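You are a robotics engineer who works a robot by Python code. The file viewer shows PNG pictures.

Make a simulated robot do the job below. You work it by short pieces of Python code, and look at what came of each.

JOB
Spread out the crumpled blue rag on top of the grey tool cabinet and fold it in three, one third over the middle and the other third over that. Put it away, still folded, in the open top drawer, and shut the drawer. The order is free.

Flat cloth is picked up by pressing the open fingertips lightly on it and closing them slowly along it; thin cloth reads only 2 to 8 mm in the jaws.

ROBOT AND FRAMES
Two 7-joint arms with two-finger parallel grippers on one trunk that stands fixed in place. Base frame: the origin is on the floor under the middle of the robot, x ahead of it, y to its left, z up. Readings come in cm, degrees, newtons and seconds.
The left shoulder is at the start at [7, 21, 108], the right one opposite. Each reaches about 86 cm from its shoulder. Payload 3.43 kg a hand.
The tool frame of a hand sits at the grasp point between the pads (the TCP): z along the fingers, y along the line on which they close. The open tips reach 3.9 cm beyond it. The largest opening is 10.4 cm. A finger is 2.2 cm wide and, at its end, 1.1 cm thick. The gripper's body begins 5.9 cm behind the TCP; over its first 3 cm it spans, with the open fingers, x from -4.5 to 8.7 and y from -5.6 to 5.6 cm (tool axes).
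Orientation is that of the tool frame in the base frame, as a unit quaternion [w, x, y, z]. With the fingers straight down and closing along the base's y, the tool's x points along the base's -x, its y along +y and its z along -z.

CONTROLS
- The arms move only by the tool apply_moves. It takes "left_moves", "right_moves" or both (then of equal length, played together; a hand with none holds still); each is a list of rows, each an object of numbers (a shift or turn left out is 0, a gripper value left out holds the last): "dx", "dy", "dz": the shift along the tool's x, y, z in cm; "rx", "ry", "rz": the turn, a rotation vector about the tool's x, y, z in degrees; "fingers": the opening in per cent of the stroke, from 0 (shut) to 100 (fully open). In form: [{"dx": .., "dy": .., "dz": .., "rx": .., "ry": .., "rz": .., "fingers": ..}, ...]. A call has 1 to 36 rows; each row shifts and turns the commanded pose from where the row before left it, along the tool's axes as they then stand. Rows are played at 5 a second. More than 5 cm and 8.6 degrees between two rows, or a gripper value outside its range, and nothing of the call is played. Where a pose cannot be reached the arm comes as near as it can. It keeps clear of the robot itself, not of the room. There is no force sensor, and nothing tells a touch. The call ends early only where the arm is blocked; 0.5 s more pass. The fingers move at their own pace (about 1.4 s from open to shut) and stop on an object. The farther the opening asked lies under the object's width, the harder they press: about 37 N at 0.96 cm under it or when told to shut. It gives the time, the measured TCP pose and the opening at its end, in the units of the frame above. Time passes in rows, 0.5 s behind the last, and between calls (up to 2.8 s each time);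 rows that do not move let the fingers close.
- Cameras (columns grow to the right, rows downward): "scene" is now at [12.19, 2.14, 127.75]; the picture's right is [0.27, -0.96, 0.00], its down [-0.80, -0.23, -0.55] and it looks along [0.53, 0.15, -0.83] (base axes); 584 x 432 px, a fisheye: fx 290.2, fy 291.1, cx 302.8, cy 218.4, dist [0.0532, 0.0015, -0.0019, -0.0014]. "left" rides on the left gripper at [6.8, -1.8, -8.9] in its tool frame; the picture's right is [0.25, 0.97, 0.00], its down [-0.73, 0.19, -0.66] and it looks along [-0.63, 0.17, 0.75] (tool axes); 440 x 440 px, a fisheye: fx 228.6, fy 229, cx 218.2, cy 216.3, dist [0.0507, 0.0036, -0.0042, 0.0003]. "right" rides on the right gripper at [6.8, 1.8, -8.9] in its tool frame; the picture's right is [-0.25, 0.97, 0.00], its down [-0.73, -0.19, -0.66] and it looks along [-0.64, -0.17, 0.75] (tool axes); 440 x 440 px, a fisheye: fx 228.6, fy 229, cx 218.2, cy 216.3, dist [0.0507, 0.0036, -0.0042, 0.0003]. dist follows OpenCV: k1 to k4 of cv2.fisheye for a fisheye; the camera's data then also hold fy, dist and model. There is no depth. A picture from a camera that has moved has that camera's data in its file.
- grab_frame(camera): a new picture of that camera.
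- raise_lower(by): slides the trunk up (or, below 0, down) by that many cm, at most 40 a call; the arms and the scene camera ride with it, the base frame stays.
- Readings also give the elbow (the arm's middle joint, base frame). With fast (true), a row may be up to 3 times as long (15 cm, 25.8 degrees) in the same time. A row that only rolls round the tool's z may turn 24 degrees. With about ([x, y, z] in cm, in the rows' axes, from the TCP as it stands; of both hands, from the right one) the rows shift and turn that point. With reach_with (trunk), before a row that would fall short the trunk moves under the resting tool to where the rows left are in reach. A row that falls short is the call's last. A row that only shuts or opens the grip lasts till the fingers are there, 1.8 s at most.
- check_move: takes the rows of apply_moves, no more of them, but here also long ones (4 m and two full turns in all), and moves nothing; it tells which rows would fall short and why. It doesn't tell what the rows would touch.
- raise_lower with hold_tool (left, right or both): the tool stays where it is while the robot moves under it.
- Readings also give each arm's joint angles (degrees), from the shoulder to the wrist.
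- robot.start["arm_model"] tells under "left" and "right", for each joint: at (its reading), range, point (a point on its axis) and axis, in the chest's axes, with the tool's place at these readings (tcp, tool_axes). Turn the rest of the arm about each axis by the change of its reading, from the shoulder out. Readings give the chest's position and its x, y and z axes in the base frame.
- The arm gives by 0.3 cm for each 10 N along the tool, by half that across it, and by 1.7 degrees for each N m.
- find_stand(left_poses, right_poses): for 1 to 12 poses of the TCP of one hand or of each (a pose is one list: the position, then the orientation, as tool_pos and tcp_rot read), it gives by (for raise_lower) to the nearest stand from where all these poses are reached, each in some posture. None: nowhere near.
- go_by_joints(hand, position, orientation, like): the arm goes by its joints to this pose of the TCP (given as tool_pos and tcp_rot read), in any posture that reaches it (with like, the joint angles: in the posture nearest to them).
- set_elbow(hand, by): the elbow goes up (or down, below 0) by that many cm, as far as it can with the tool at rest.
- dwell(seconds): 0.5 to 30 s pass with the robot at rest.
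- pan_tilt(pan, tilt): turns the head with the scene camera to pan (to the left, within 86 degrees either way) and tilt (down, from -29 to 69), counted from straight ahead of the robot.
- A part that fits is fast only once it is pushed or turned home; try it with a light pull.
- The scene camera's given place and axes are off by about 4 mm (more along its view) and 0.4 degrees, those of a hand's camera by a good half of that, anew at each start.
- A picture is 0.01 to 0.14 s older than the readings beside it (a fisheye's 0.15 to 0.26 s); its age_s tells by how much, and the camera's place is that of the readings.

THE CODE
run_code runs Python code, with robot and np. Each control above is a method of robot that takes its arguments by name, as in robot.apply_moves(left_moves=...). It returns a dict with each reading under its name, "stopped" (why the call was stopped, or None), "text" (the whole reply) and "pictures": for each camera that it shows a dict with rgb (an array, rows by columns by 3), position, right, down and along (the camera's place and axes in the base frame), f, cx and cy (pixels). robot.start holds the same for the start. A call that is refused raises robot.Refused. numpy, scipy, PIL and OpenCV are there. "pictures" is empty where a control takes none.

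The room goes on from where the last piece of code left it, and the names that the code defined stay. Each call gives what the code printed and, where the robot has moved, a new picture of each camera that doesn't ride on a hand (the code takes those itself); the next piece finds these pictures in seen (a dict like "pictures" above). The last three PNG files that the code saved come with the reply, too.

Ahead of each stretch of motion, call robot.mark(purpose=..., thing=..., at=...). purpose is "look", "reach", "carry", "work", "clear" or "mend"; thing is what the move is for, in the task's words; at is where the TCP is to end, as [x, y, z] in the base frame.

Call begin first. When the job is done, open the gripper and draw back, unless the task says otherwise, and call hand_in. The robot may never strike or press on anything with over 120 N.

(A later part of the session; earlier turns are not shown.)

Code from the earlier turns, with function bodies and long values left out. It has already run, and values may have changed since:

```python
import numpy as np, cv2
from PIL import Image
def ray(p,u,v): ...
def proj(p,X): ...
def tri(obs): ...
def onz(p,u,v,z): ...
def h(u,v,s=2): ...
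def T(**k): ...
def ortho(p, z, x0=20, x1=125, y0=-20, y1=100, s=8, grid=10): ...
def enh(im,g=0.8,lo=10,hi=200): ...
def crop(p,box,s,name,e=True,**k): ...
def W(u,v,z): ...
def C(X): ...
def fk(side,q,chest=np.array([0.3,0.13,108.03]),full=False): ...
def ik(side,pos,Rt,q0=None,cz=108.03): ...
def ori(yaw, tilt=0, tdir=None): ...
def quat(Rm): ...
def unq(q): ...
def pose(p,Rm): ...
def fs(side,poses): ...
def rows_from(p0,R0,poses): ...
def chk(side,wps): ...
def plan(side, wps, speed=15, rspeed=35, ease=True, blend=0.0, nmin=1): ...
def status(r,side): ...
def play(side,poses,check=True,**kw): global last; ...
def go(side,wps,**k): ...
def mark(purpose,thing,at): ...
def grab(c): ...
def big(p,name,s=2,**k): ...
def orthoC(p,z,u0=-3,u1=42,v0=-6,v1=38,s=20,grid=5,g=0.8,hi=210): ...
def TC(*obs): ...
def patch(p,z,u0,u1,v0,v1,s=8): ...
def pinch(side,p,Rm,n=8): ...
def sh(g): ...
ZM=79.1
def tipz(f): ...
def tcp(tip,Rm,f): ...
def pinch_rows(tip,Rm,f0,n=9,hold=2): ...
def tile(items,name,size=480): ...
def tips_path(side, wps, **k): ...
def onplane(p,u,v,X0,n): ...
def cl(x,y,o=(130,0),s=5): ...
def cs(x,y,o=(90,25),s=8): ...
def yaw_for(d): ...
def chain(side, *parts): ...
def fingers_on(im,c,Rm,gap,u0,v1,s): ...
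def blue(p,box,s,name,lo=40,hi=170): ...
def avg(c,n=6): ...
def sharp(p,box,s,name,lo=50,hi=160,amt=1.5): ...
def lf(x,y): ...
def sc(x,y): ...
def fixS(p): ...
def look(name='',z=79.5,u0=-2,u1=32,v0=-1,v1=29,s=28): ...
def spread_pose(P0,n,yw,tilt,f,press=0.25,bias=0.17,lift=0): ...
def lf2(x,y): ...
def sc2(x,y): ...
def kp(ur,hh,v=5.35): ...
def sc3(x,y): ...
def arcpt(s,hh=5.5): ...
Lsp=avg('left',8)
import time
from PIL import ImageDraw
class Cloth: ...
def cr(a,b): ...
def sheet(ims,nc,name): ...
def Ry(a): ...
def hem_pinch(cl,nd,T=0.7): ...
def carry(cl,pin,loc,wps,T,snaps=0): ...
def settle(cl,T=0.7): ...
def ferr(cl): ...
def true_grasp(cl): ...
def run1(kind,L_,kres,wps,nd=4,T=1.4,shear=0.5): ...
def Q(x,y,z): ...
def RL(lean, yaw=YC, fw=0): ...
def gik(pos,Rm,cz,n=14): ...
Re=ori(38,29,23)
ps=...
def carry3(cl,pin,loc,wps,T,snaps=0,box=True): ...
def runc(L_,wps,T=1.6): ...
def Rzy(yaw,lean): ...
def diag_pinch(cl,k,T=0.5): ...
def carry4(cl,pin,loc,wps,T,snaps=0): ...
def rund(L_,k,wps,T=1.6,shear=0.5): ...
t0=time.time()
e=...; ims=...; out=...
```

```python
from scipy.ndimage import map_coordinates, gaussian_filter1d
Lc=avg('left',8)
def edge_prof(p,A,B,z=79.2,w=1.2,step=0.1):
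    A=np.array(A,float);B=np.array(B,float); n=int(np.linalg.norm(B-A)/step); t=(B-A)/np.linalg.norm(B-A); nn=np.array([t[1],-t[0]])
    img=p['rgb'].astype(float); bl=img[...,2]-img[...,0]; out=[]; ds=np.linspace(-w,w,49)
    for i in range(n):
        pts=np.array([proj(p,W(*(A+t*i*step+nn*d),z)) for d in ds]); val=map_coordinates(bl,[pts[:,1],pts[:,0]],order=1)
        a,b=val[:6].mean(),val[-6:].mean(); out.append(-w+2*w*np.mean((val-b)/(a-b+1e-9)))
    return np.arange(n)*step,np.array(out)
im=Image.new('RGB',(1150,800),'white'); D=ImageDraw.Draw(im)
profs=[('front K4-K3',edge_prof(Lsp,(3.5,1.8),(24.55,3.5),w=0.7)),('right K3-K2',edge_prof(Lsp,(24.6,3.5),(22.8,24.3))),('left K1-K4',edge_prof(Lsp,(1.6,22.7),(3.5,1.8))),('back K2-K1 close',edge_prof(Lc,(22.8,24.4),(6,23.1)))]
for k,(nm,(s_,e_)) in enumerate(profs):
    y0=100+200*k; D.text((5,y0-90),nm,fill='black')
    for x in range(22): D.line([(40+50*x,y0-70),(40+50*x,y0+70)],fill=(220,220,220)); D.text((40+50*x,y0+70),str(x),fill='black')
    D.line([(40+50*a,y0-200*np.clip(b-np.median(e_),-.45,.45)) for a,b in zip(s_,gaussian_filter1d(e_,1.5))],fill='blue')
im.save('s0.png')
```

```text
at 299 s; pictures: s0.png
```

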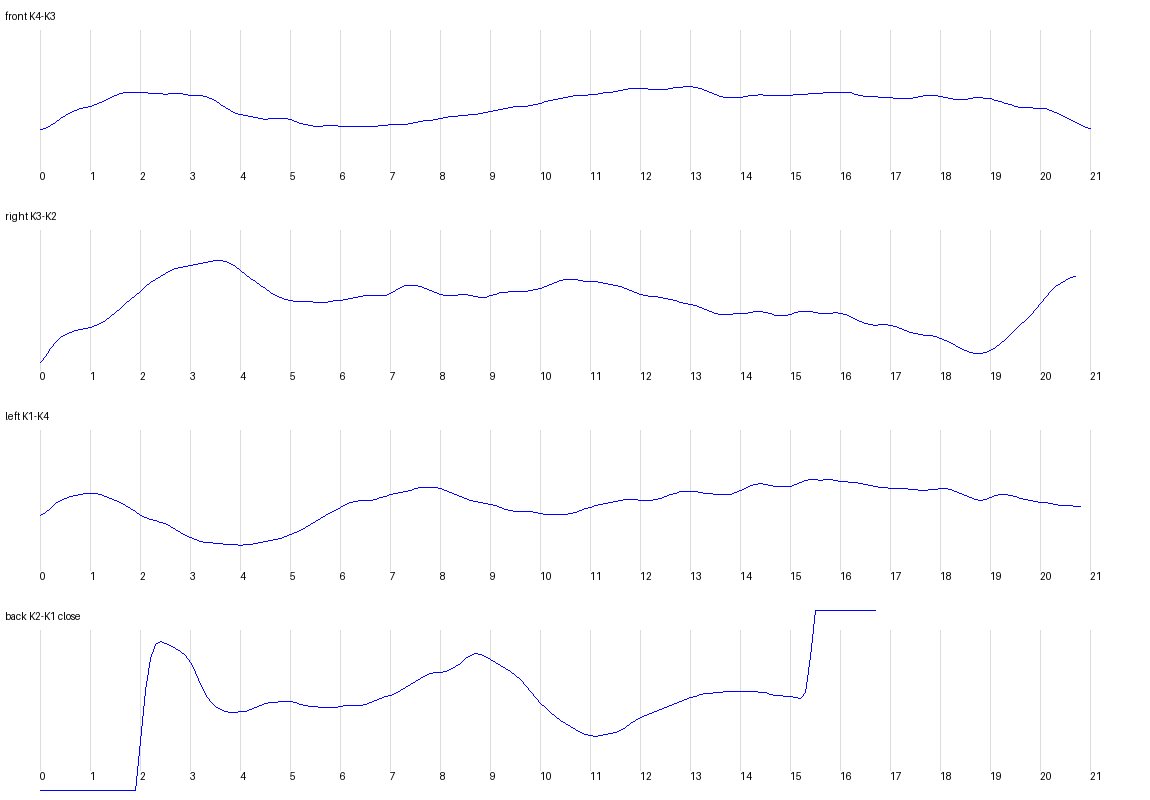

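```python
def step2(s,pin=None,pos=None,boxes=()):
        x,v,dt=s.x,s.v,s.dt
        if s.it%15==0: s.broad()
        s.it+=1
        d=s.D@x; l=np.sqrt((d*d).sum(1)); u=d/l[:,None]; dv=((s.D@v)*u).sum(1)
        F=-(s.DT@(u*(s.k*(l-s.l0)+40*dv)[:,None]))
        a,b,c_,e_=(x[s.H[:,k]] for k in range(4)); e=b-a; ca=c_-a; da=e_-a
        n1=cr(e,ca); n2=cr(da,e); l2=(e*e).sum(1); le=np.sqrt(l2); qm=0.25*s.h**4; q1=np.maximum((n1*n1).sum(1),qm); q2=np.maximum((n2*n2).sum(1),qm)
        th=np.arctan2((cr(n2,n1)*e).sum(1)/le,(n1*n2).sum(1)); dth=(th-s.th+np.pi)%(2*np.pi)-np.pi; s.th=s.th+dth
        s.mf=np.clip(s.mf+s.kf*dth,-s.thf,s.thf); Mo=-s.kh*(s.th+s.mf+0.003*np.clip(dth/dt,-300,300))
        g1=n1*(Mo*le/q1)[:,None]; g2=n2*(Mo*le/q2)[:,None]; t1=((ca*e).sum(1)/l2)[:,None]; t2=((da*e).sum(1)/l2)[:,None]
        gb=-g1*t1-g2*t2
        F+=s.SH@np.vstack([-g1-g2-gb,gb,g1,g2]); F[:,2]-=981
        if len(s.vi):
            t=s.tt; p0=x[t[:,0]]; e1=x[t[:,1]]-p0; e2=x[t[:,2]]-p0; w=x[s.vi]-p0; n=cr(e1,e2); q=(n*n).sum(1)+1e-6
            b1=(cr(w,e2)*n).sum(1)/q; b2=(cr(e1,w)*n).sum(1)/q; n=n*(s.sg/np.sqrt(q))[:,None]; dd=(w*n).sum(1)
            k=np.nonzero((dd<s.th_c)&(b1>-.03)&(b2>-.03)&(b1+b2<1.03))[0]
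            if len(k):
                bb=np.c_[1-b1[k]-b2[k],b1[k],b2[k]]; n=n[k]; fn=6e4*(s.th_c-dd[k]); vr=v[s.vi[k]]-(v[t[k]]*bb[:,:,None]).sum(1)
                vn=(vr*n).sum(1); vt=vr-vn[:,None]*n; sp_=np.sqrt((vt*vt).sum(1))+1e-9
                f=n*np.maximum(fn-30*vn,0)[:,None]-vt*(np.minimum(s.mus*fn/sp_,200))[:,None]
                np.add.at(F,s.vi[k],f); np.add.at(F,t[k].ravel(),-(f[:,None,:]*bb[:,:,None]).reshape(-1,3))
        for cen,Rm,half in boxes:
            ql=(x-cen)@Rm; pen=half-np.abs(ql); k=np.nonzero((pen>0).all(1))[0]
            for i in k:
                j=pen[i].argmin(); F[i]+=Rm[:,j]*np.sign(ql[i,j])*1e5*pen[i,j]
        v=(v+dt*F)*(1-s.damp*dt)
        jn=np.maximum(-x[:,2]/dt-v[:,2],0); v[:,2]+=jn; vt=np.sqrt(v[:,0]**2+v[:,1]**2)+1e-12
        v[:,:2]*=np.maximum(1-s.mu*jn/vt,0)[:,None]
        if pin is not None: v[pin]=(pos-x[pin])/dt
        s.v=v; s.x=x+dt*v
Cloth.step=step2; Cloth.kf=3; Cloth.damp=8
def mk(L_,shear,kres=0.5):
    cl=Cloth(N=13,L=L_,kres=kres,shear=shear,dt=8e-4); cl.k*=0.3; return cl
def hem13(cl,js,T=0.5,nd=2):
    N=cl.N; ed=np.array(js); inn=np.array([nd*N+j for j in js]); d=nd*cl.h; yc=np.mean(js)*cl.h
    for i in range(1,nd): cl.x[i*N:(i+1)*N,2]+=0.2
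    pin=np.r_[ed,inn]; p0=cl.x[pin].copy(); n=int(T/cl.dt)
    for k in range(n):
        g=(d-0.3)*(k+1)/n; p=p0.copy(); p[:len(js),0]+=g; cl.step(pin,p)
    pin=np.array([i*N+j for i in range(nd+1) for j in js]); o=np.array([d-0.15,yc,0]); return pin,cl.x[pin]-o,o
def run13(L_,shear,js,wps,T=1.6,kres=0.5):
    cl=mk(L_,shear,kres); pin,loc,o=hem13(cl,js)
    ims=carry4(cl,pin,loc,[(o[0],o[1],0,0,0)]+[(w[0],o[1]+w[1],w[2],w[3],w[4]) for w in wps],T,snaps=2); ims.append(cl.draw()); settle(cl,0.9); return ims+[cl.draw()],ferr(cl)
t0=time.time(); out=[]
P0=[(5,0,2,0,0),(7.5,0,3,0,0),(9.7,0,2.2,0,0),(10.5,0,0.9,0,0)]
P1=[(5,0,2,0,10),(7.5,0,3,0,30),(9.7,0,2.5,0,45),(10.5,0,1.3,0,50)]
for L_,sh in ((1.3,0.05),(1.6,0.05),(1.3,0.5),(1.6,0.5)):
    for P_ in (P0,P1):
        ims,e=run13(L_,sh,[6],P_); out+=[i.resize((220,220)) for i in ims]; print(L_,sh,P_[-1][-1],e,round(time.time()-t0))
sheet(out,8,'s0.png')
```

```text
1.3 0.05 0 mean 7.86 max 14.04 edge x [0.1 1.7 4.5 1.7 0.1] zmax 2.83 base shift 0.13 3
1.3 0.05 50 mean 3.44 max 10.61 edge x [ 3.8  6.6 10.   7.5  6.7] zmax 3.00 base shift 0.16 5
1.6 0.05 0 mean 8.12 max 14.11 edge x [0.1 1.2 4.  1.2 0. ] zmax 3.25 base shift 0.20 8
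1.6 0.05 50 mean 7.67 max 13.98 edge x [0.4 2.4 4.9 2.3 0.3] zmax 4.05 base shift 0.20 11
1.3 0.5 0 mean 3.89 max 11.10 edge x [ 3.4  6.6 10.2  6.9  3.8] zmax 2.83 base shift 0.06 14
1.3 0.5 50 mean 4.05 max 11.51 edge x [ 3.4  7.  10.3  7.   3.3] zmax 2.48 base shift 0.06 17
1.6 0.5 0 mean 5.20 max 12.43 edge x [2.4 5.4 8.7 5.3 2.1] zmax 4.44 base shift 0.08 19
1.6 0.5 50 mean 5.41 max 12.56 edge x [2.1 5.  8.5 4.9 2. ] zmax 4.66 base shift 0.08 21
at 299 s; pictures: s0.png
```

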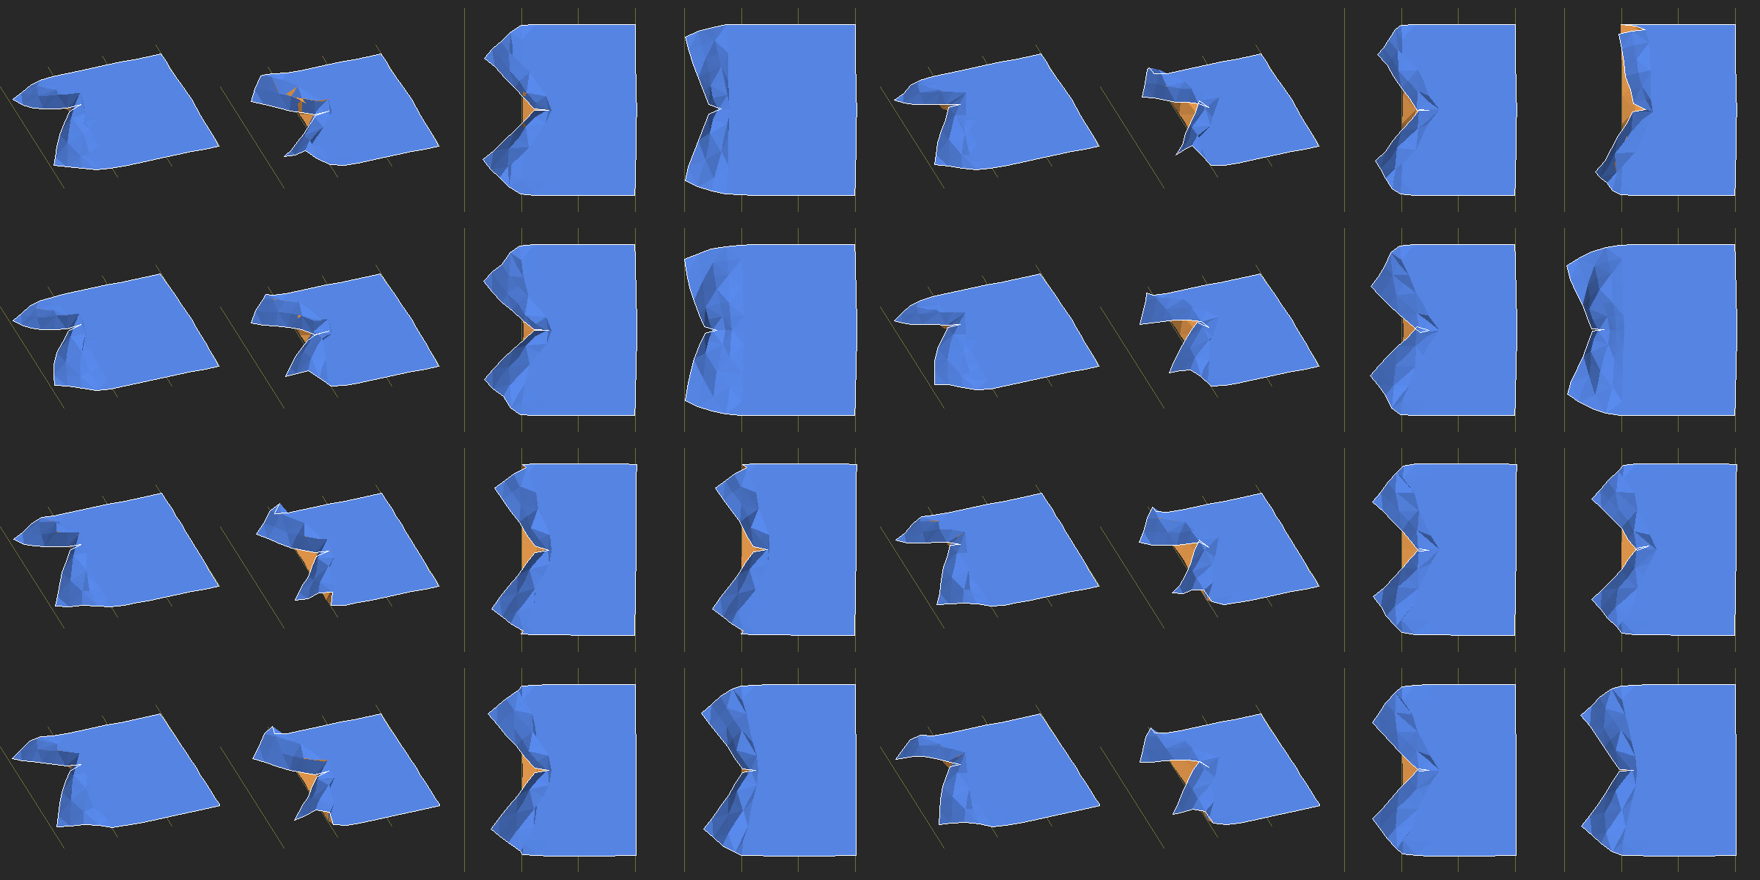

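```python
def vpinch(cl,outer,crest,inner,ang,T=0.5):
    N=cl.N; I=lambda a:a[0]*N+a[1]; dv=np.array([np.cos(np.radians(ang)),np.sin(np.radians(ang)),0]); Rm=Rzy(ang,0)
    ou=[I(a) for a in outer]; inn=[I(a) for a in inner]; cs_=[I(a) for a in crest]; d=(cl.x[inn].mean(0)-cl.x[ou].mean(0))@dv
    cl.x[cs_,2]+=0.2; pin=np.array(ou+inn); p0=cl.x[pin].copy(); n=int(T/cl.dt)
    for k in range(n):
        p=p0.copy(); p[:len(ou)]+=(d-0.3)*(k+1)/n*dv; cl.step(pin,p)
    pin=np.array(ou+inn+cs_); o=cl.x[inn].mean(0)-0.15*dv; return pin,(cl.x[pin]-o)@Rm,o
def runv(L_,sh,kind,wps,T=1.8,kres=0.5,flip=False):
    cl=mk(L_,sh,kres)
    if kind=='y': ang=90; pin,loc,o=vpinch(cl,[(0,0)],[(0,1)],[(0,2)],ang)
    if kind=='y2': ang=90; pin,loc,o=vpinch(cl,[(0,0),(1,0)],[(0,1),(1,1)],[(0,2),(1,2)],ang)
    if kind=='x': ang=0; pin,loc,o=vpinch(cl,[(0,0)],[(1,0)],[(2,0)],ang)
    if kind=='d': ang=45; pin,loc,o=vpinch(cl,[(0,0)],[(1,1)],[(2,2)],ang)
    if kind=='ds': ang=45; pin,loc,o=vpinch(cl,[(0,0)],[(1,0),(0,1)],[(1,1)],ang)
    if kind=='tm': N=cl.N; pin=np.array([6]); o=cl.x[6].copy(); loc=np.array([[0,0,-.2]]); ang=0
    if kind=='tc': pin=np.array([0]); o=cl.x[0].copy(); loc=np.array([[0,0,-.2]]); ang=0
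    ims=carry4(cl,pin,loc,[(o[0],o[1],0,ang,0)]+wps,T,snaps=2); ims.append(cl.draw()); settle(cl,0.9); return ims+[cl.draw()],ferr(cl)
cases=[('tm',[(2,10.5,3.5,0,0),(7,10.5,6,0,0),(11.5,10.5,4,0,0),(13.5,10.5,1,0,0)]),
       ('tc',[(2,0,3.5,0,0),(7,-0.5,6,0,0),(11.5,-1,4,0,0),(13.5,-1,1,0,0)]),
       ('y',[(2,3,3,70,0),(7,2.5,5.5,10,0),(11.5,2,4,-40,0),(13.5,2,1,-55,0)]),
       ('y2',[(2.5,3,3,70,0),(7,2.5,5,10,0),(11,2,3.5,-40,0),(12.5,2,1,-55,0)]),
       ('x',[(4.5,0,2,0,0),(7,-0.5,3,0,0),(9.5,-1,2.3,0,0),(10.5,-1,1,0,0)]),
       ('d',[(4.5,3,2,30,0),(7,2.5,3,0,0),(9.5,2,2.3,-30,0),(10.5,2,1,-45,0)]),
       ('ds',[(3,1.5,2.5,30,0),(7,1,4.5,0,0),(10.5,0.7,3,-30,0),(12,0.7,1,-45,0)])]
t0=time.time(); out=[]
for kind,w in cases:
    for L_,sh in ((1.4,0.05),(1.6,0.5)):
        ims,e=runv(L_,sh,kind,w); out+=[i.resize((220,220)) for i in ims]; print(kind,L_,sh,e,round(time.time()-t0))
sheet(out,8,'s0.png')
```

```text
tm 1.4 0.05 mean 2.48 max 2.89 edge x [11.1 11.4 11.7 11.4 11.1] zmax 1.72 base shift 0.01 3
tm 1.6 0.5 mean 1.04 max 1.22 edge x [12.8 12.9 12.9 12.9 12.8] zmax 1.56 base shift 0.00 5
tc 1.4 0.05 mean 3.69 max 4.03 edge x [10.6 10.4 10.2 10.  10. ] zmax 1.12 base shift 0.00 7
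tc 1.6 0.5 mean 3.54 max 4.74 edge x [11.9 11.1 10.5  9.9  9.4] zmax 1.13 base shift 0.33 10
y 1.4 0.05 mean 4.15 max 13.86 edge x [11.3 12.   7.8  4.4  1.2] zmax 2.44 base shift 0.00 13
y 1.6 0.5 mean 3.85 max 13.97 edge x [15.  12.   8.   4.5  1.1] zmax 2.60 base shift 0.08 16
y2 1.4 0.05 mean 3.31 max 13.55 edge x [13.  13.3 10.5  6.2  2.3] zmax 3.08 base shift 0.01 19
y2 1.6 0.5 mean 5.67 max 14.81 edge x [12.3  9.4  6.4  3.4  0.6] zmax 3.11 base shift 0.06 21
x 1.4 0.05 mean 5.92 max 14.38 edge x [10.4  6.4  3.3  1.2  0.1] zmax 2.68 base shift 0.01 24
x 1.6 0.5 mean 7.54 max 15.08 edge x [ 7.4  4.5  1.8  0.3 -0.8] zmax 1.81 base shift 0.53 27
d 1.4 0.05 mean 5.55 max 14.37 edge x [8.9 8.2 4.5 1.6 0. ] zmax 2.48 base shift 0.11 30
d 1.6 0.5 mean 7.60 max 15.00 edge x [ 4.6  3.3  2.   0.7 -0.5] zmax 1.88 base shift 1.32 33
ds 1.4 0.05 mean 5.45 max 14.24 edge x [12.3  9.6  5.5  2.3  0.2] zmax 2.24 base shift 0.02 37
ds 1.6 0.5 mean 7.15 max 15.59 edge x [ 7.6  5.4  3.2  0.9 -0.8] zmax 1.75 base shift 0.90 40
at 299 s; pictures: s0.png
```

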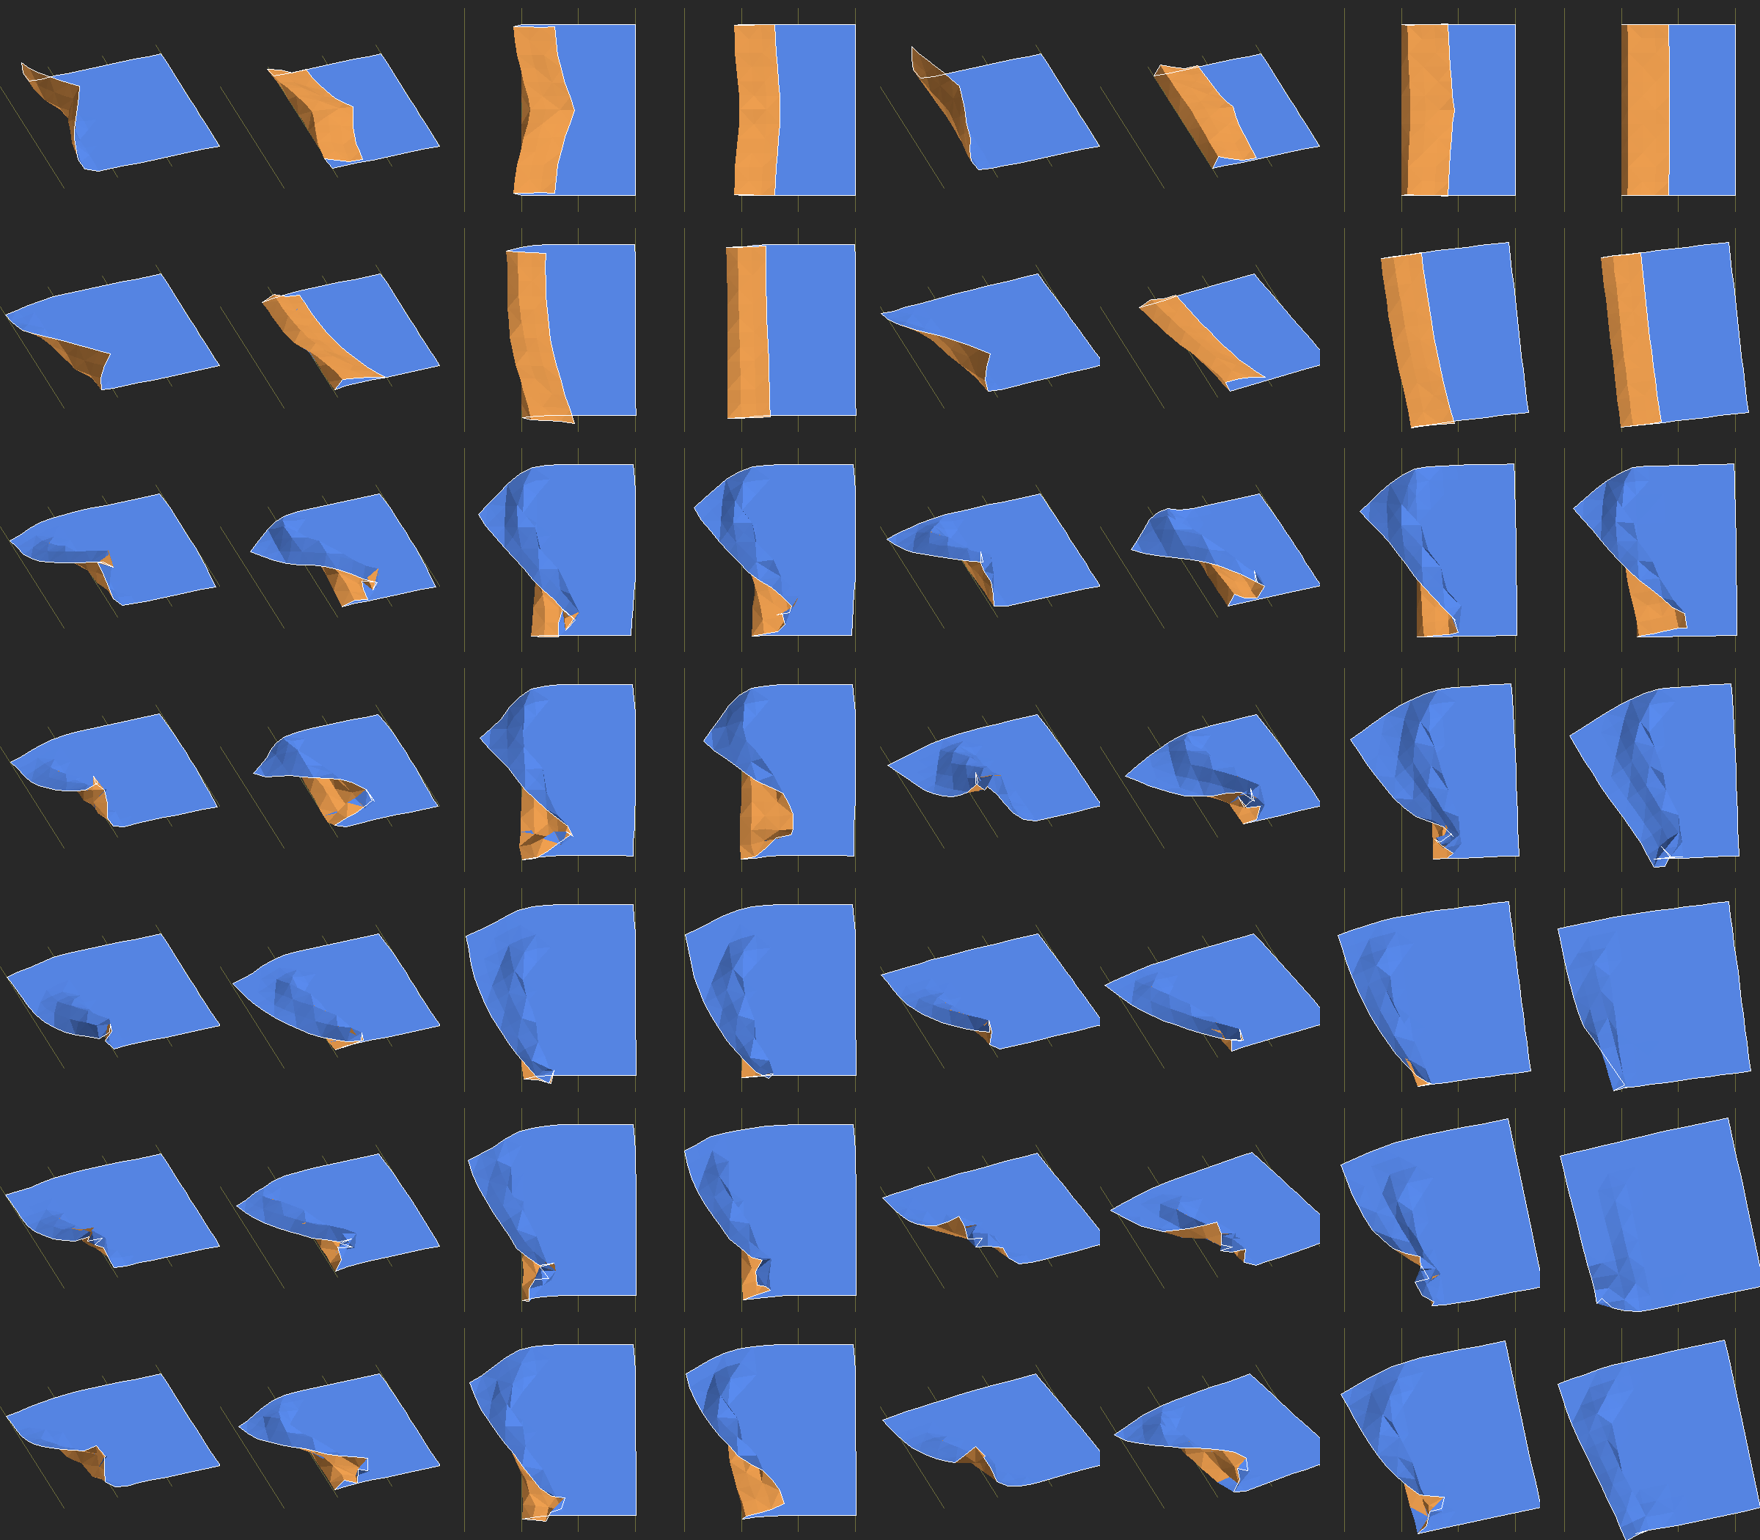

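```python
def epinch(cl,rows,lean0,T=0.5):
    N=cl.N; a=[i*N+5 for i in rows]; b=[i*N+7 for i in rows]; cs_=[i*N+6 for i in rows]
    cl.x[[i*N+6 for i in range(4)],2]+=0.2; pin=np.array(a+b); p0=cl.x[pin].copy(); n=int(T/cl.dt)
    for k in range(n):
        p=p0.copy(); g=(cl.h-0.15)*(k+1)/n; p[:len(a),1]+=g; p[len(a):,1]-=g; cl.step(pin,p)
    pin=np.array(a+b+cs_); o=cl.x[a+b].mean(0); return pin,(cl.x[pin]-o)@Rzy(0,lean0),o
def rune(L_,sh,rows,l0,wps,T=1.8):
    cl=mk(L_,sh); pin,loc,o=epinch(cl,rows,l0); im0=cl.draw(az=20,el=35)
    ims=carry4(cl,pin,loc,[(o[0],o[1],0,0,l0)]+[(w[0],10.5,w[1],0,w[2]) for w in wps],T,snaps=2); settle(cl,0.9); return [im0]+ims+[cl.draw()],ferr(cl)
cases=[([0],-50,[(2,3.5,-10),(7,6,0),(11.5,4,0),(13.5,1.5,0)]),
       ([0],0,[(2,3.5,40),(7,6,55),(11.5,4,55),(13.5,1.5,55)]),
       ([0],-50,[(2,3.5,0),(7,6,50),(11.5,4,55),(13.5,1.5,55)]),
       ([0,1],-50,[(2.5,3,-10),(7,5.5,0),(11,4,0),(13,1.5,0)]),
       ([0],0,[(2,3.5,0),(7,6,0),(11.5,4,0),(13.5,1.5,0)]),
       ]
t0=time.time(); out=[]
for rows,l0,w in cases:
    for L_,sh in ((1.4,0.05),(1.6,0.5)):
        ims,e=rune(L_,sh,rows,l0,w); out+=[i.resize((220,220)) for i in ims]; print(rows,l0,w[-1][-1],L_,sh,e,round(time.time()-t0))
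sheet(out,8,'s0.png')
```

```text
[0] -50 0 1.4 0.05 mean 0.23 max 0.34 edge x [13.8 13.7 13.8 13.7 13.8] zmax 1.02 base shift 0.22 3
[0] -50 0 1.6 0.5 mean 3.16 max 3.25 edge x [17.2 17.1 16.8 17.1 17.2] zmax 0.95 base shift -0.16 6
[0] 0 55 1.4 0.05 mean 0.22 max 0.33 edge x [13.8 13.8 13.8 13.8 13.8] zmax 0.99 base shift 0.22 9
[0] 0 55 1.6 0.5 mean 2.73 max 3.03 edge x [16.9 16.7 16.  16.7 16.9] zmax 1.29 base shift -0.12 12
[0] -50 55 1.4 0.05 mean 0.30 max 0.40 edge x [13.7 13.7 13.6 13.7 13.7] zmax 1.14 base shift 0.23 15
[0] -50 55 1.6 0.5 mean 0.33 max 0.46 edge x [13.7 13.7 13.5 13.7 13.7] zmax 0.88 base shift -0.24 18
[0, 1] -50 0 1.4 0.05 mean 4.83 max 11.11 edge x [3.6 7.  8.4 7.  3.6] zmax 2.67 base shift 0.67 20
[0, 1] -50 0 1.6 0.5 mean 3.66 max 10.06 edge x [ 8.8 13.6 15.8 13.6  8.8] zmax 1.82 base shift 0.04 23
[0] 0 0 1.4 0.05 mean 2.66 max 10.38 edge x [ 5.7 10.2 13.6 10.2  5.7] zmax 2.23 base shift 0.02 26
[0] 0 0 1.6 0.5 mean 4.30 max 11.44 edge x [ 5.2  9.6 14.7  9.6  5.2] zmax 2.62 base shift -0.18 29
at 299 s; pictures: s0.png
```

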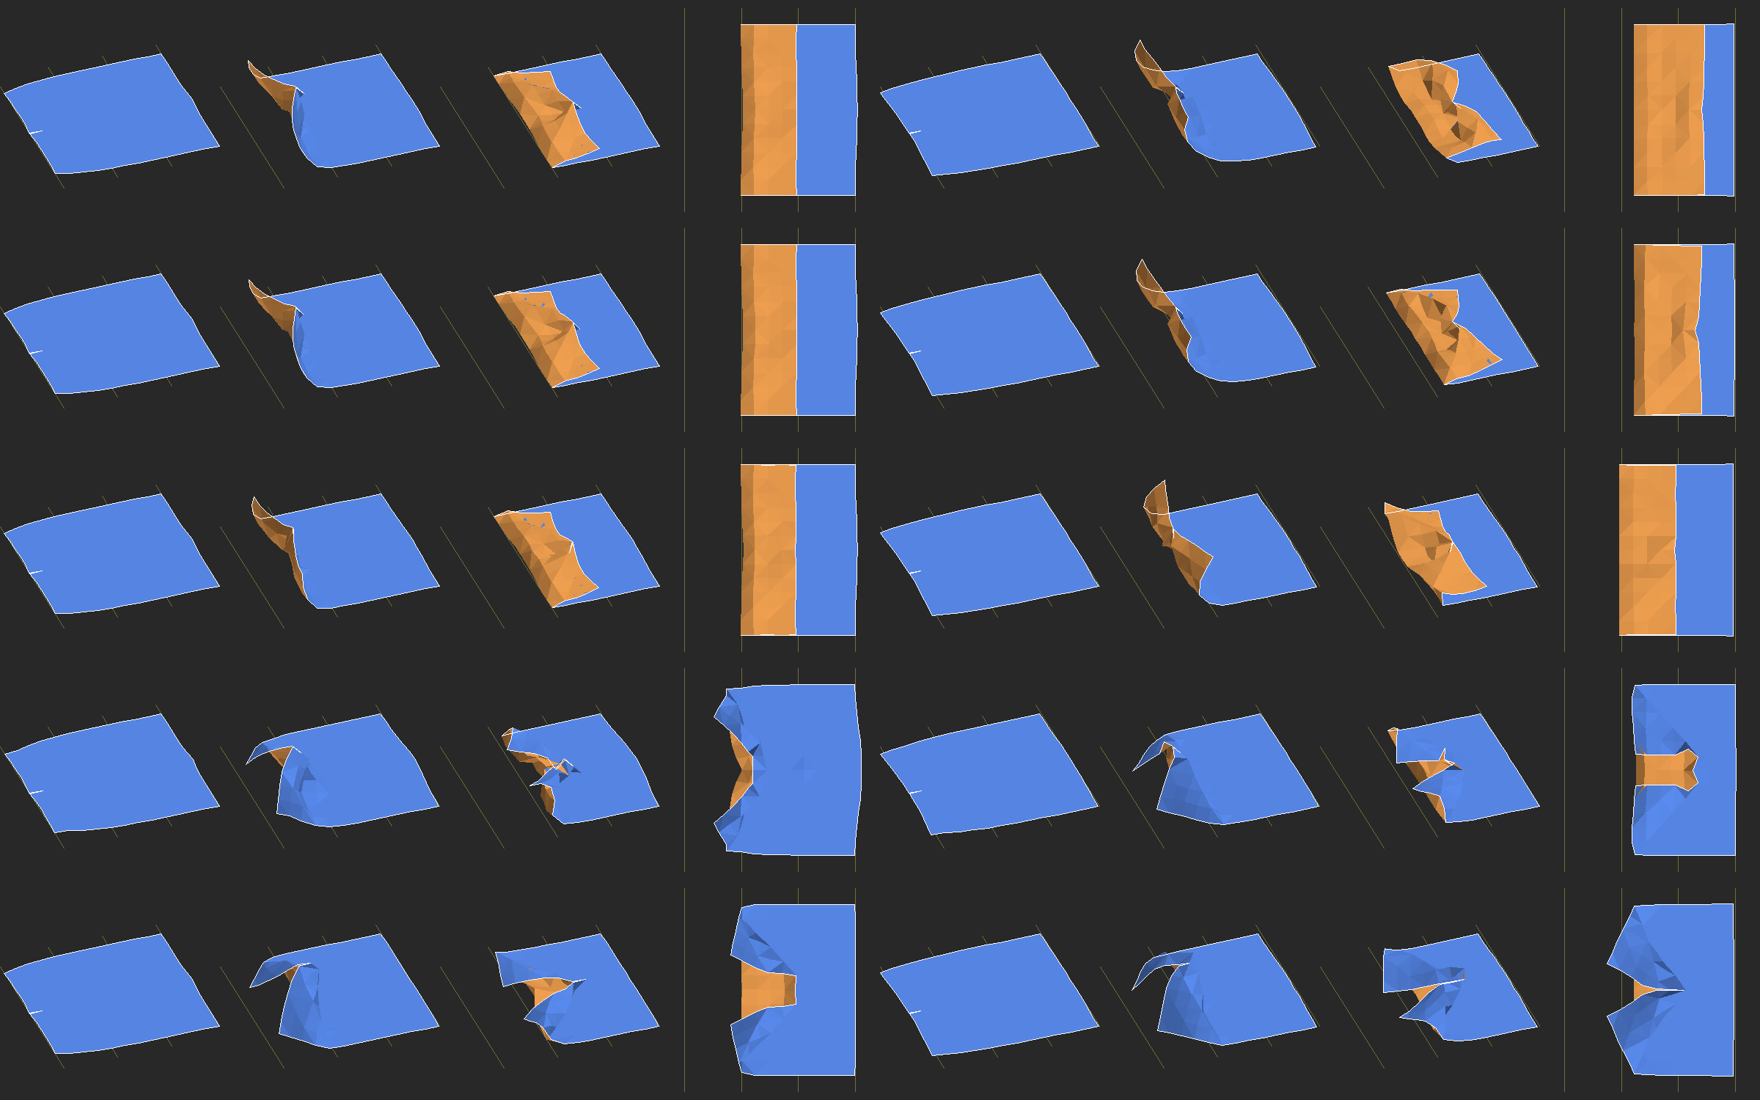

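```python
def epinch(cl,rows,lean0,T=0.6,half=1):
    N=cl.N; a=[i*N+6-half for i in rows]; b=[i*N+6+half for i in rows]; cs_=[i*N+6 for i in rows]
    for i in range(8): 
        for j in range(6-half+1,6+half): cl.x[i*N+j,2]+=0.3*(1-i/8)
    pin=np.array(a+b+cs_); p0=cl.x[pin].copy(); n=int(T/cl.dt); H=cl.h*half; na=len(a)
    for k in range(n):
        p=p0.copy(); th=0.17+(np.arccos(0.15/H)-0.17)*(k+1)/n; g=H*(1-np.cos(th)); p[:na,1]+=g; p[na:2*na,1]-=g; p[2*na:,2]=H*np.sin(th); cl.step(pin,p)
    pin=np.array([i*N+j for i in rows for j in range(6-half,7+half)]); o=cl.x[a+b].mean(0); return pin,(cl.x[pin]-o)@Rzy(0,lean0),o
t0=time.time(); out=[]
for rows,l0,w in cases:
    for L_,sh in ((1.4,0.05),(1.6,0.5)):
        ims,e=rune(L_,sh,rows,l0,w); out+=[i.resize((220,220)) for i in ims]; print(rows,l0,w[-1][-1],L_,sh,e,round(time.time()-t0))
sheet(out,8,'s0.png')
```

```text
[0] -50 0 1.4 0.05 mean 0.29 max 0.36 edge x [13.8 13.7 13.7 13.7 13.8] zmax 1.09 base shift 0.09 3
[0] -50 0 1.6 0.5 mean 4.42 max 5.29 edge x [18.3 18.4 18.4 18.4 18.3] zmax 2.63 base shift 0.02 7
[0] 0 55 1.4 0.05 mean 0.28 max 0.37 edge x [13.8 13.7 13.7 13.7 13.8] zmax 1.13 base shift 0.09 10
[0] 0 55 1.6 0.5 mean 4.70 max 5.48 edge x [18.6 18.7 18.7 18.7 18.6] zmax 2.49 base shift 0.04 13
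[0] -50 55 1.4 0.05 mean 0.25 max 0.33 edge x [13.8 13.7 13.8 13.7 13.8] zmax 0.93 base shift 0.08 16
[0] -50 55 1.6 0.5 mean 1.59 max 3.54 edge x [13.3 13.3 14.6 15.9 16.8] zmax 2.51 base shift 0.18 19
[0, 1] -50 0 1.4 0.05 mean 2.86 max 6.21 edge x [ 8.2 10.1 12.7 10.1  8.2] zmax 3.29 base shift 0.25 22
[0, 1] -50 0 1.6 0.5 mean 5.55 max 12.99 edge x [ 3.3  6.9 10.1  7.   3.3] zmax 5.67 base shift 0.06 26
[0] 0 0 1.4 0.05 mean 2.31 max 9.43 edge x [ 6.3 10.5 14.1 10.5  6.3] zmax 2.38 base shift 0.15 29
[0] 0 0 1.6 0.5 mean 3.86 max 10.18 edge x [ 6.  10.1 13.5 10.1  6. ] zmax 2.70 base shift -0.09 32
at 299 s; pictures: s0.png
```

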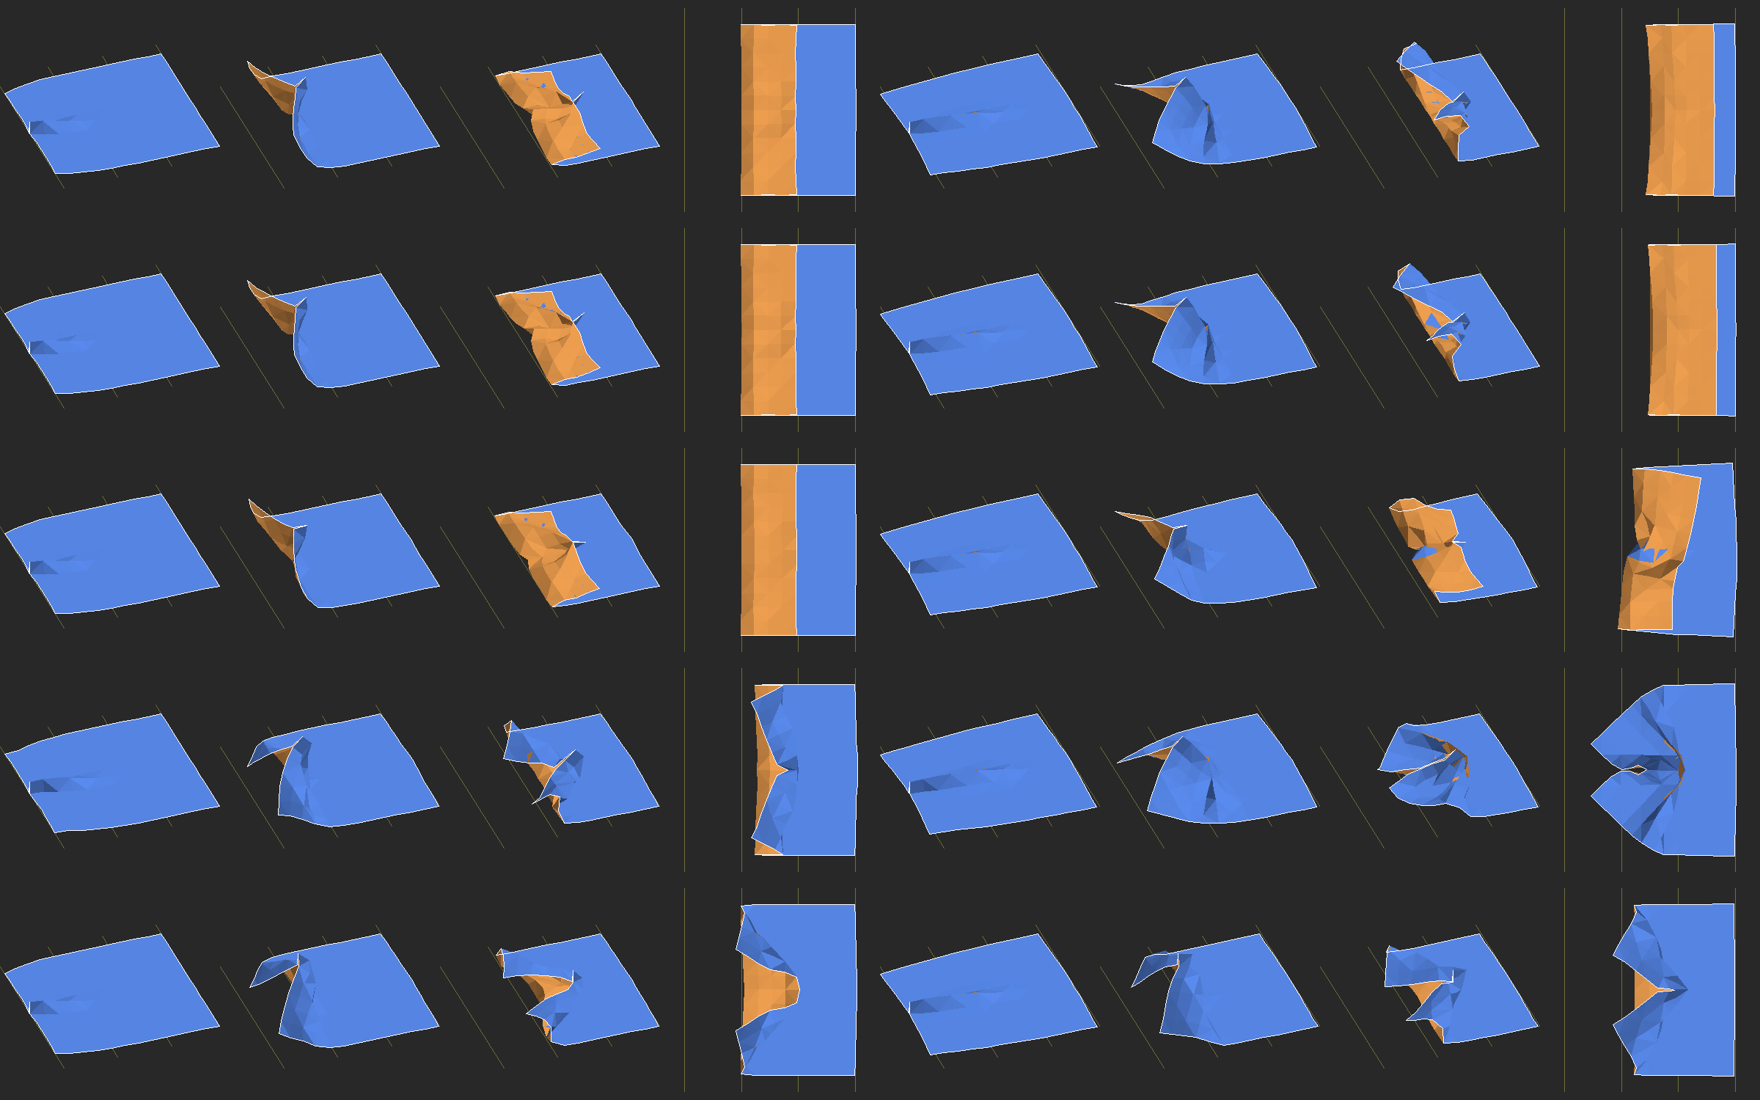

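```python
def epinch(cl,rows,lean0,T=0.6,half=1):
    N=cl.N; m=N//2; a=[i*N+m-half for i in rows]; b=[i*N+m+half for i in rows]; cs_=[i*N+m for i in rows]
    for i in range(8): 
        for j in range(m-half+1,m+half): cl.x[i*N+j,2]+=0.3*(1-i/8)
    pin=np.array(a+b+cs_); p0=cl.x[pin].copy(); n=int(T/cl.dt); H=cl.h*half; na=len(a)
    for k in range(n):
        p=p0.copy(); th=0.17+(np.arccos(0.15/H)-0.17)*(k+1)/n; g=H*(1-np.cos(th)); p[:na,1]+=g; p[na:2*na,1]-=g; p[2*na:,2]=H*np.sin(th); cl.step(pin,p)
    pin=np.array([i*N+j for i in rows for j in range(m-half,m+half+1)]); o=cl.x[a+b].mean(0); return pin,(cl.x[pin]-o)@Rzy(0,lean0),o
def rune(L_,sh,l0,wps,T=1.6,N=17,half=2):
    cl=Cloth(N=N,L=L_,kres=0.5,shear=sh,dt=7e-4); cl.k*=0.35
    pin,loc,o=epinch(cl,[0],l0,0.45,half)
    ims=carry4(cl,pin,loc,[(o[0],o[1],0,0,l0)]+[(w[0],10.5,w[1],0,w[2]) for w in wps],T,snaps=3); settle(cl,0.7); return ims+[cl.draw()],ferr(cl)
paths={'early':[(0.5,1.5,0),(2.5,4,0),(7,5.5,0),(11,4,0),(13,1.5,0)],
       'low':[(2,2,-10),(7,3.2,0),(11,2.5,0),(13,1.5,0)],
       'high':[(0.5,4,-20),(3,7.5,0),(8,7.5,0),(12,4.5,0),(13,1.5,0)]}
t0=time.time(); out=[]
for nm,w in paths.items():
    for L_,sh in ((1.4,0.03),(1.7,0.03),(1.4,0.2),(1.7,0.2)):
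        ims,e=rune(L_,sh,-55,w); out+=[i.resize((220,220)) for i in ims]; print(nm,L_,sh,e,round(time.time()-t0))
sheet(out,8,'s0.png')
```

```text
early 1.4 0.03 mean 0.92 max 1.48 edge x [13.3 13.  13.9 13.  13.3] zmax 1.72 base shift 0.09 4
early 1.7 0.03 mean 0.47 max 0.76 edge x [13.3 13.3 13.8 13.3 13.3] zmax 1.84 base shift 0.21 8
early 1.4 0.2 mean 4.44 max 12.41 edge x [ 4.2  8.7 13.4  8.8  4.2] zmax 2.85 base shift 0.05 12
early 1.7 0.2 mean 4.19 max 12.21 edge x [ 4.1  8.  11.8  7.9  3.8] zmax 3.60 base shift 0.14 16
low 1.4 0.03 mean 1.09 max 1.41 edge x [12.7 12.7 13.2 12.7 12.7] zmax 1.33 base shift 0.25 19
low 1.7 0.03 mean 0.94 max 1.42 edge x [12.8 12.7 13.4 12.7 12.8] zmax 1.81 base shift 0.46 24
low 1.4 0.2 mean 3.77 max 7.10 edge x [ 7.2  9.3 11.9  9.6  7.3] zmax 2.70 base shift 0.16 28
low 1.7 0.2 mean 4.12 max 11.51 edge x [ 4.6  8.9 12.5  8.9  4.6] zmax 4.11 base shift 0.32 32
high 1.4 0.03 mean 0.48 max 0.84 edge x [14.4 14.3 14.6 14.3 14.4] zmax 1.58 base shift 0.08 35
high 1.7 0.03 mean 0.25 max 0.83 edge x [14.  14.  14.6 14.  14. ] zmax 1.59 base shift 0.10 39
high 1.4 0.2 mean 3.60 max 12.30 edge x [ 5.8 10.7 15.4 10.7  5.8] zmax 2.29 base shift -0.06 42
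high 1.7 0.2 mean 3.90 max 10.39 edge x [ 7.  11.4 16.5 11.4  7. ] zmax 2.67 base shift -0.01 46
at 299 s; pictures: s0.png
```

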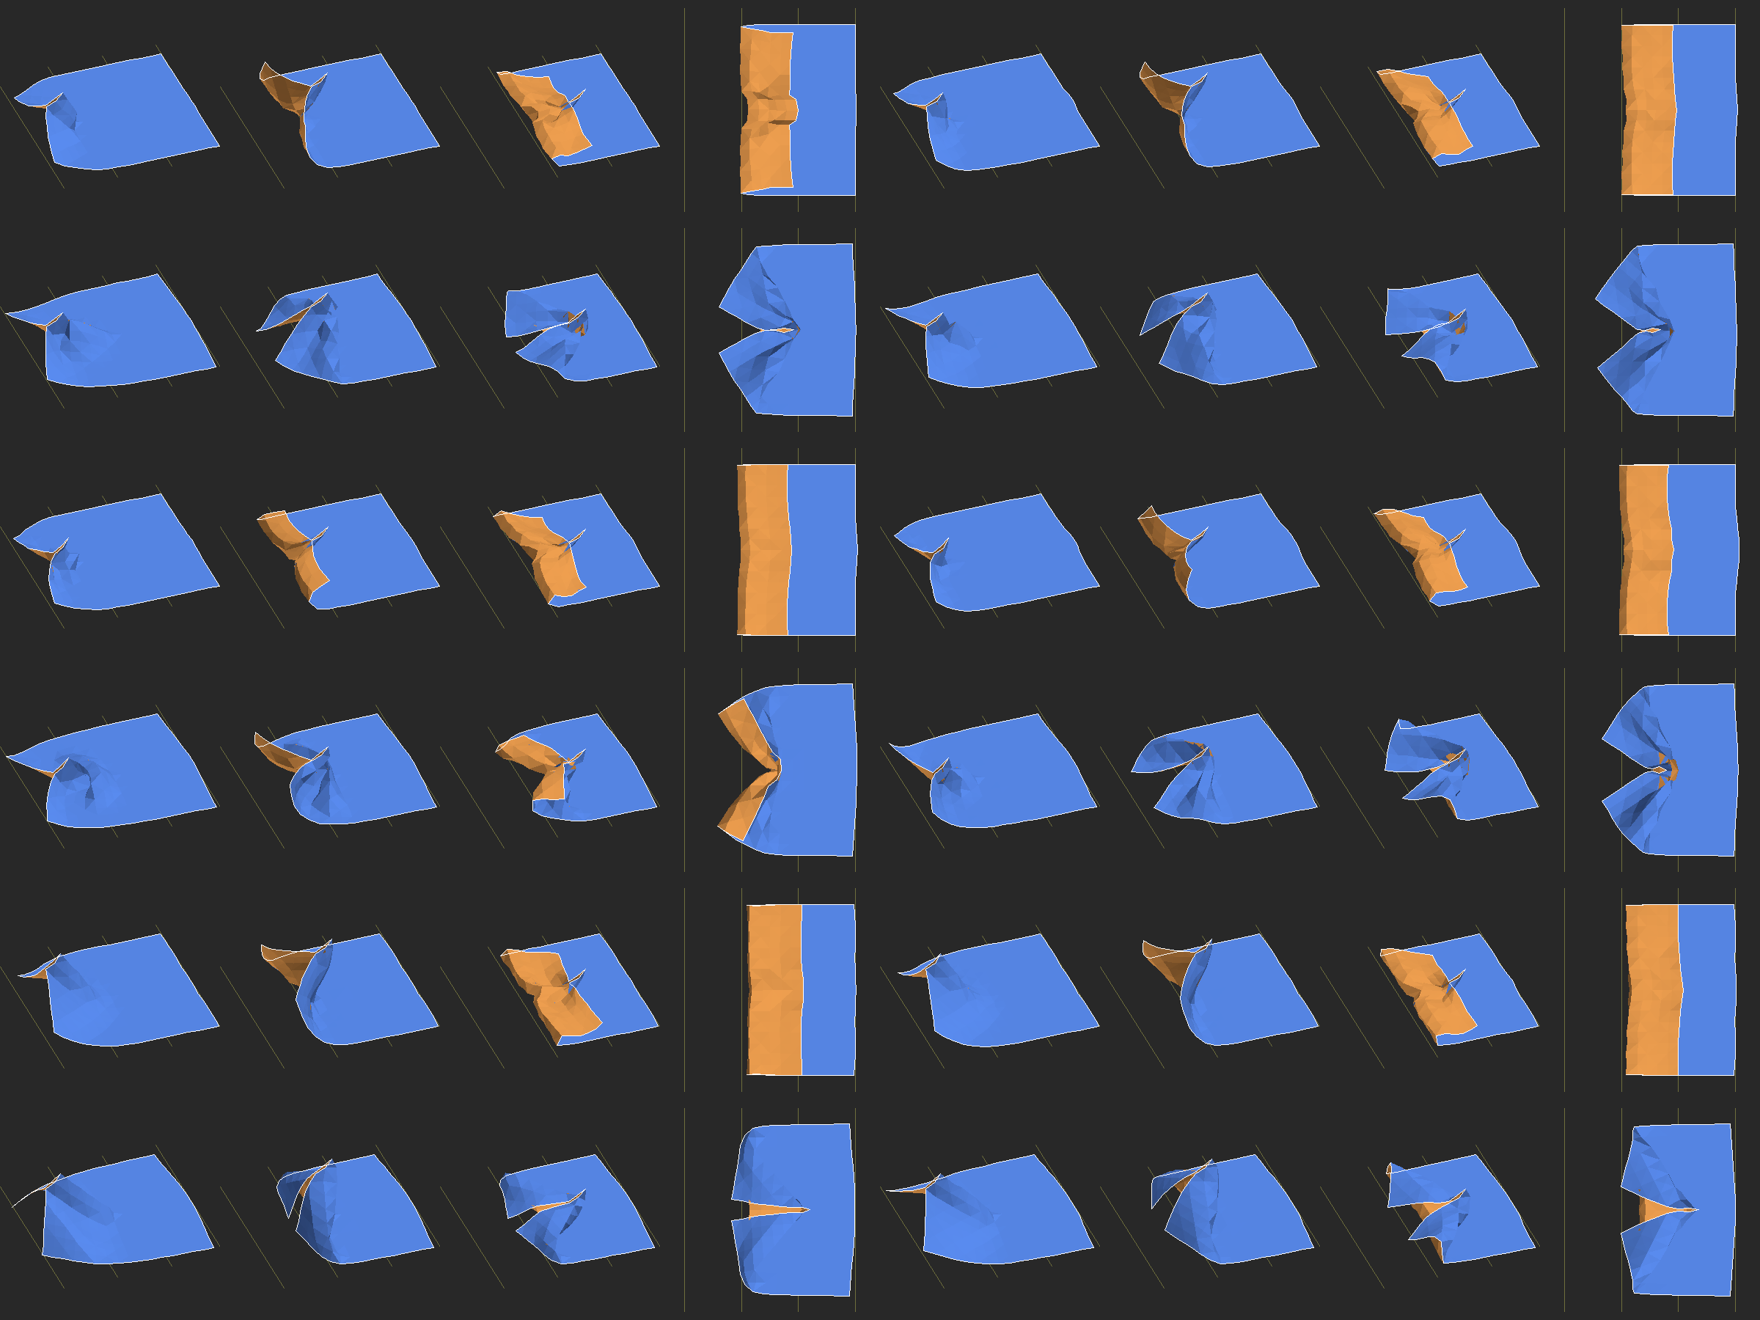

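```python
def ypinch(cl,j0,half,lean0,T=0.5,anch=1.0):
    N=cl.N; a=[j0]; b=[j0+2*half]; cs_=[j0+half]
    for i in range(8): 
        for j in range(j0+1,j0+2*half): cl.x[i*N+j,2]+=0.3*(1-i/8)
    pin=np.array(a+b+cs_); p0=cl.x[pin].copy(); n=int(T/cl.dt); H=cl.h*half
    for k in range(n):
        p=p0.copy(); th=0.17+(np.arccos(0.15/H)-0.17)*(k+1)/n; g=H*(1-np.cos(th)); p[0,1]+=g; p[1,1]-=g; p[2,2]=H*np.sin(th); p[:,1]+=g*anch; cl.step(pin,p)
    pin=np.arange(j0,j0+2*half+1); o=cl.x[a+b].mean(0); return pin,(cl.x[pin]-o)@Rzy(0,lean0),o
def runy(L_,sh,l0,wps,N,half,j0=0,T=1.7,anch=1.0):
    cl=Cloth(N=N,L=L_,kres=0.5,shear=sh,dt=7e-4); cl.k*=0.35
    pin,loc,o=ypinch(cl,j0,half,l0,anch=anch)
    ims=carry4(cl,pin,loc,[(o[0],o[1],0,0,l0)]+[(w[0],o[1]+w[1],w[2],w[3],w[4]) for w in wps],T,snaps=3); settle(cl,0.8); return ims+[cl.draw()],ferr(cl)
pa={'a':[(2,-.5,3,0,0),(7,-1,5.5,0,0),(11,-1.3,4,0,0),(13,-1.5,1.5,0,0)],
    'low':[(2,-.5,2,0,0),(7,-1,3.2,0,0),(11,-1.3,2.5,0,0),(13,-1.5,1.5,0,0)],
    'yaw':[(2,-.5,3,-10,0),(7,-1,5.5,-40,0),(11,-1.3,4,-60,0),(13,-1.5,1.5,-60,0)],}
t0=time.time(); out=[]
for nm,w in pa.items():
    for L_,sh,N,half in ((1.4,0.7,13,1),(1.7,0.7,13,1),(1.4,0.7,17,2),(1.7,0.1,17,2)):
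        ims,e=runy(L_,sh,-55,w,N,half); out+=[i.resize((220,220)) for i in ims]; print(nm,L_,sh,N,e,round(time.time()-t0))
sheet(out,8,'s0.png')
```

```text
a 1.4 0.7 13 mean 3.81 max 14.11 edge x [14.4 11.5  7.8  4.5  1.1] zmax 2.74 base shift 0.20 3
a 1.7 0.7 13 mean 1.30 max 2.70 edge x [15.5 14.7 14.  13.4 12.7] zmax 1.33 base shift 0.62 6
a 1.4 0.7 17 mean 3.75 max 13.68 edge x [16.6 13.   9.   5.4  1.6] zmax 2.39 base shift 0.04 9
a 1.7 0.1 17 mean 0.75 max 1.53 edge x [14.2 13.6 13.1 12.8 12.5] zmax 1.84 base shift 0.00 13
low 1.4 0.7 13 mean 4.77 max 14.21 edge x [13.  10.   7.5  3.8  0.7] zmax 2.73 base shift 0.31 16
low 1.7 0.7 13 mean 3.76 max 14.09 edge x [14.8 12.1  8.2  4.7  1.2] zmax 2.86 base shift 0.39 18
low 1.4 0.7 17 mean 3.47 max 13.47 edge x [17.1 13.6  9.2  5.6  1.6] zmax 2.34 base shift 0.28 22
low 1.7 0.1 17 mean 1.49 max 3.22 edge x [14.1 13.  12.2 11.4 10.8] zmax 2.04 base shift 0.00 26
yaw 1.4 0.7 13 mean 3.58 max 14.05 edge x [14.9 13.2  9.   5.3  1.5] zmax 2.73 base shift 0.26 28
yaw 1.7 0.7 13 mean 3.14 max 5.01 edge x [13.5 12.4 11.4 10.4  9.5] zmax 1.06 base shift 0.80 32
yaw 1.4 0.7 17 mean 3.20 max 13.52 edge x [15.6 13.7  9.7  5.9  2. ] zmax 2.13 base shift 0.03 36
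yaw 1.7 0.1 17 mean 1.42 max 2.15 edge x [13.1 12.7 12.2 11.9 11.8] zmax 1.67 base shift 0.00 39
at 299 s; pictures: s0.png
```

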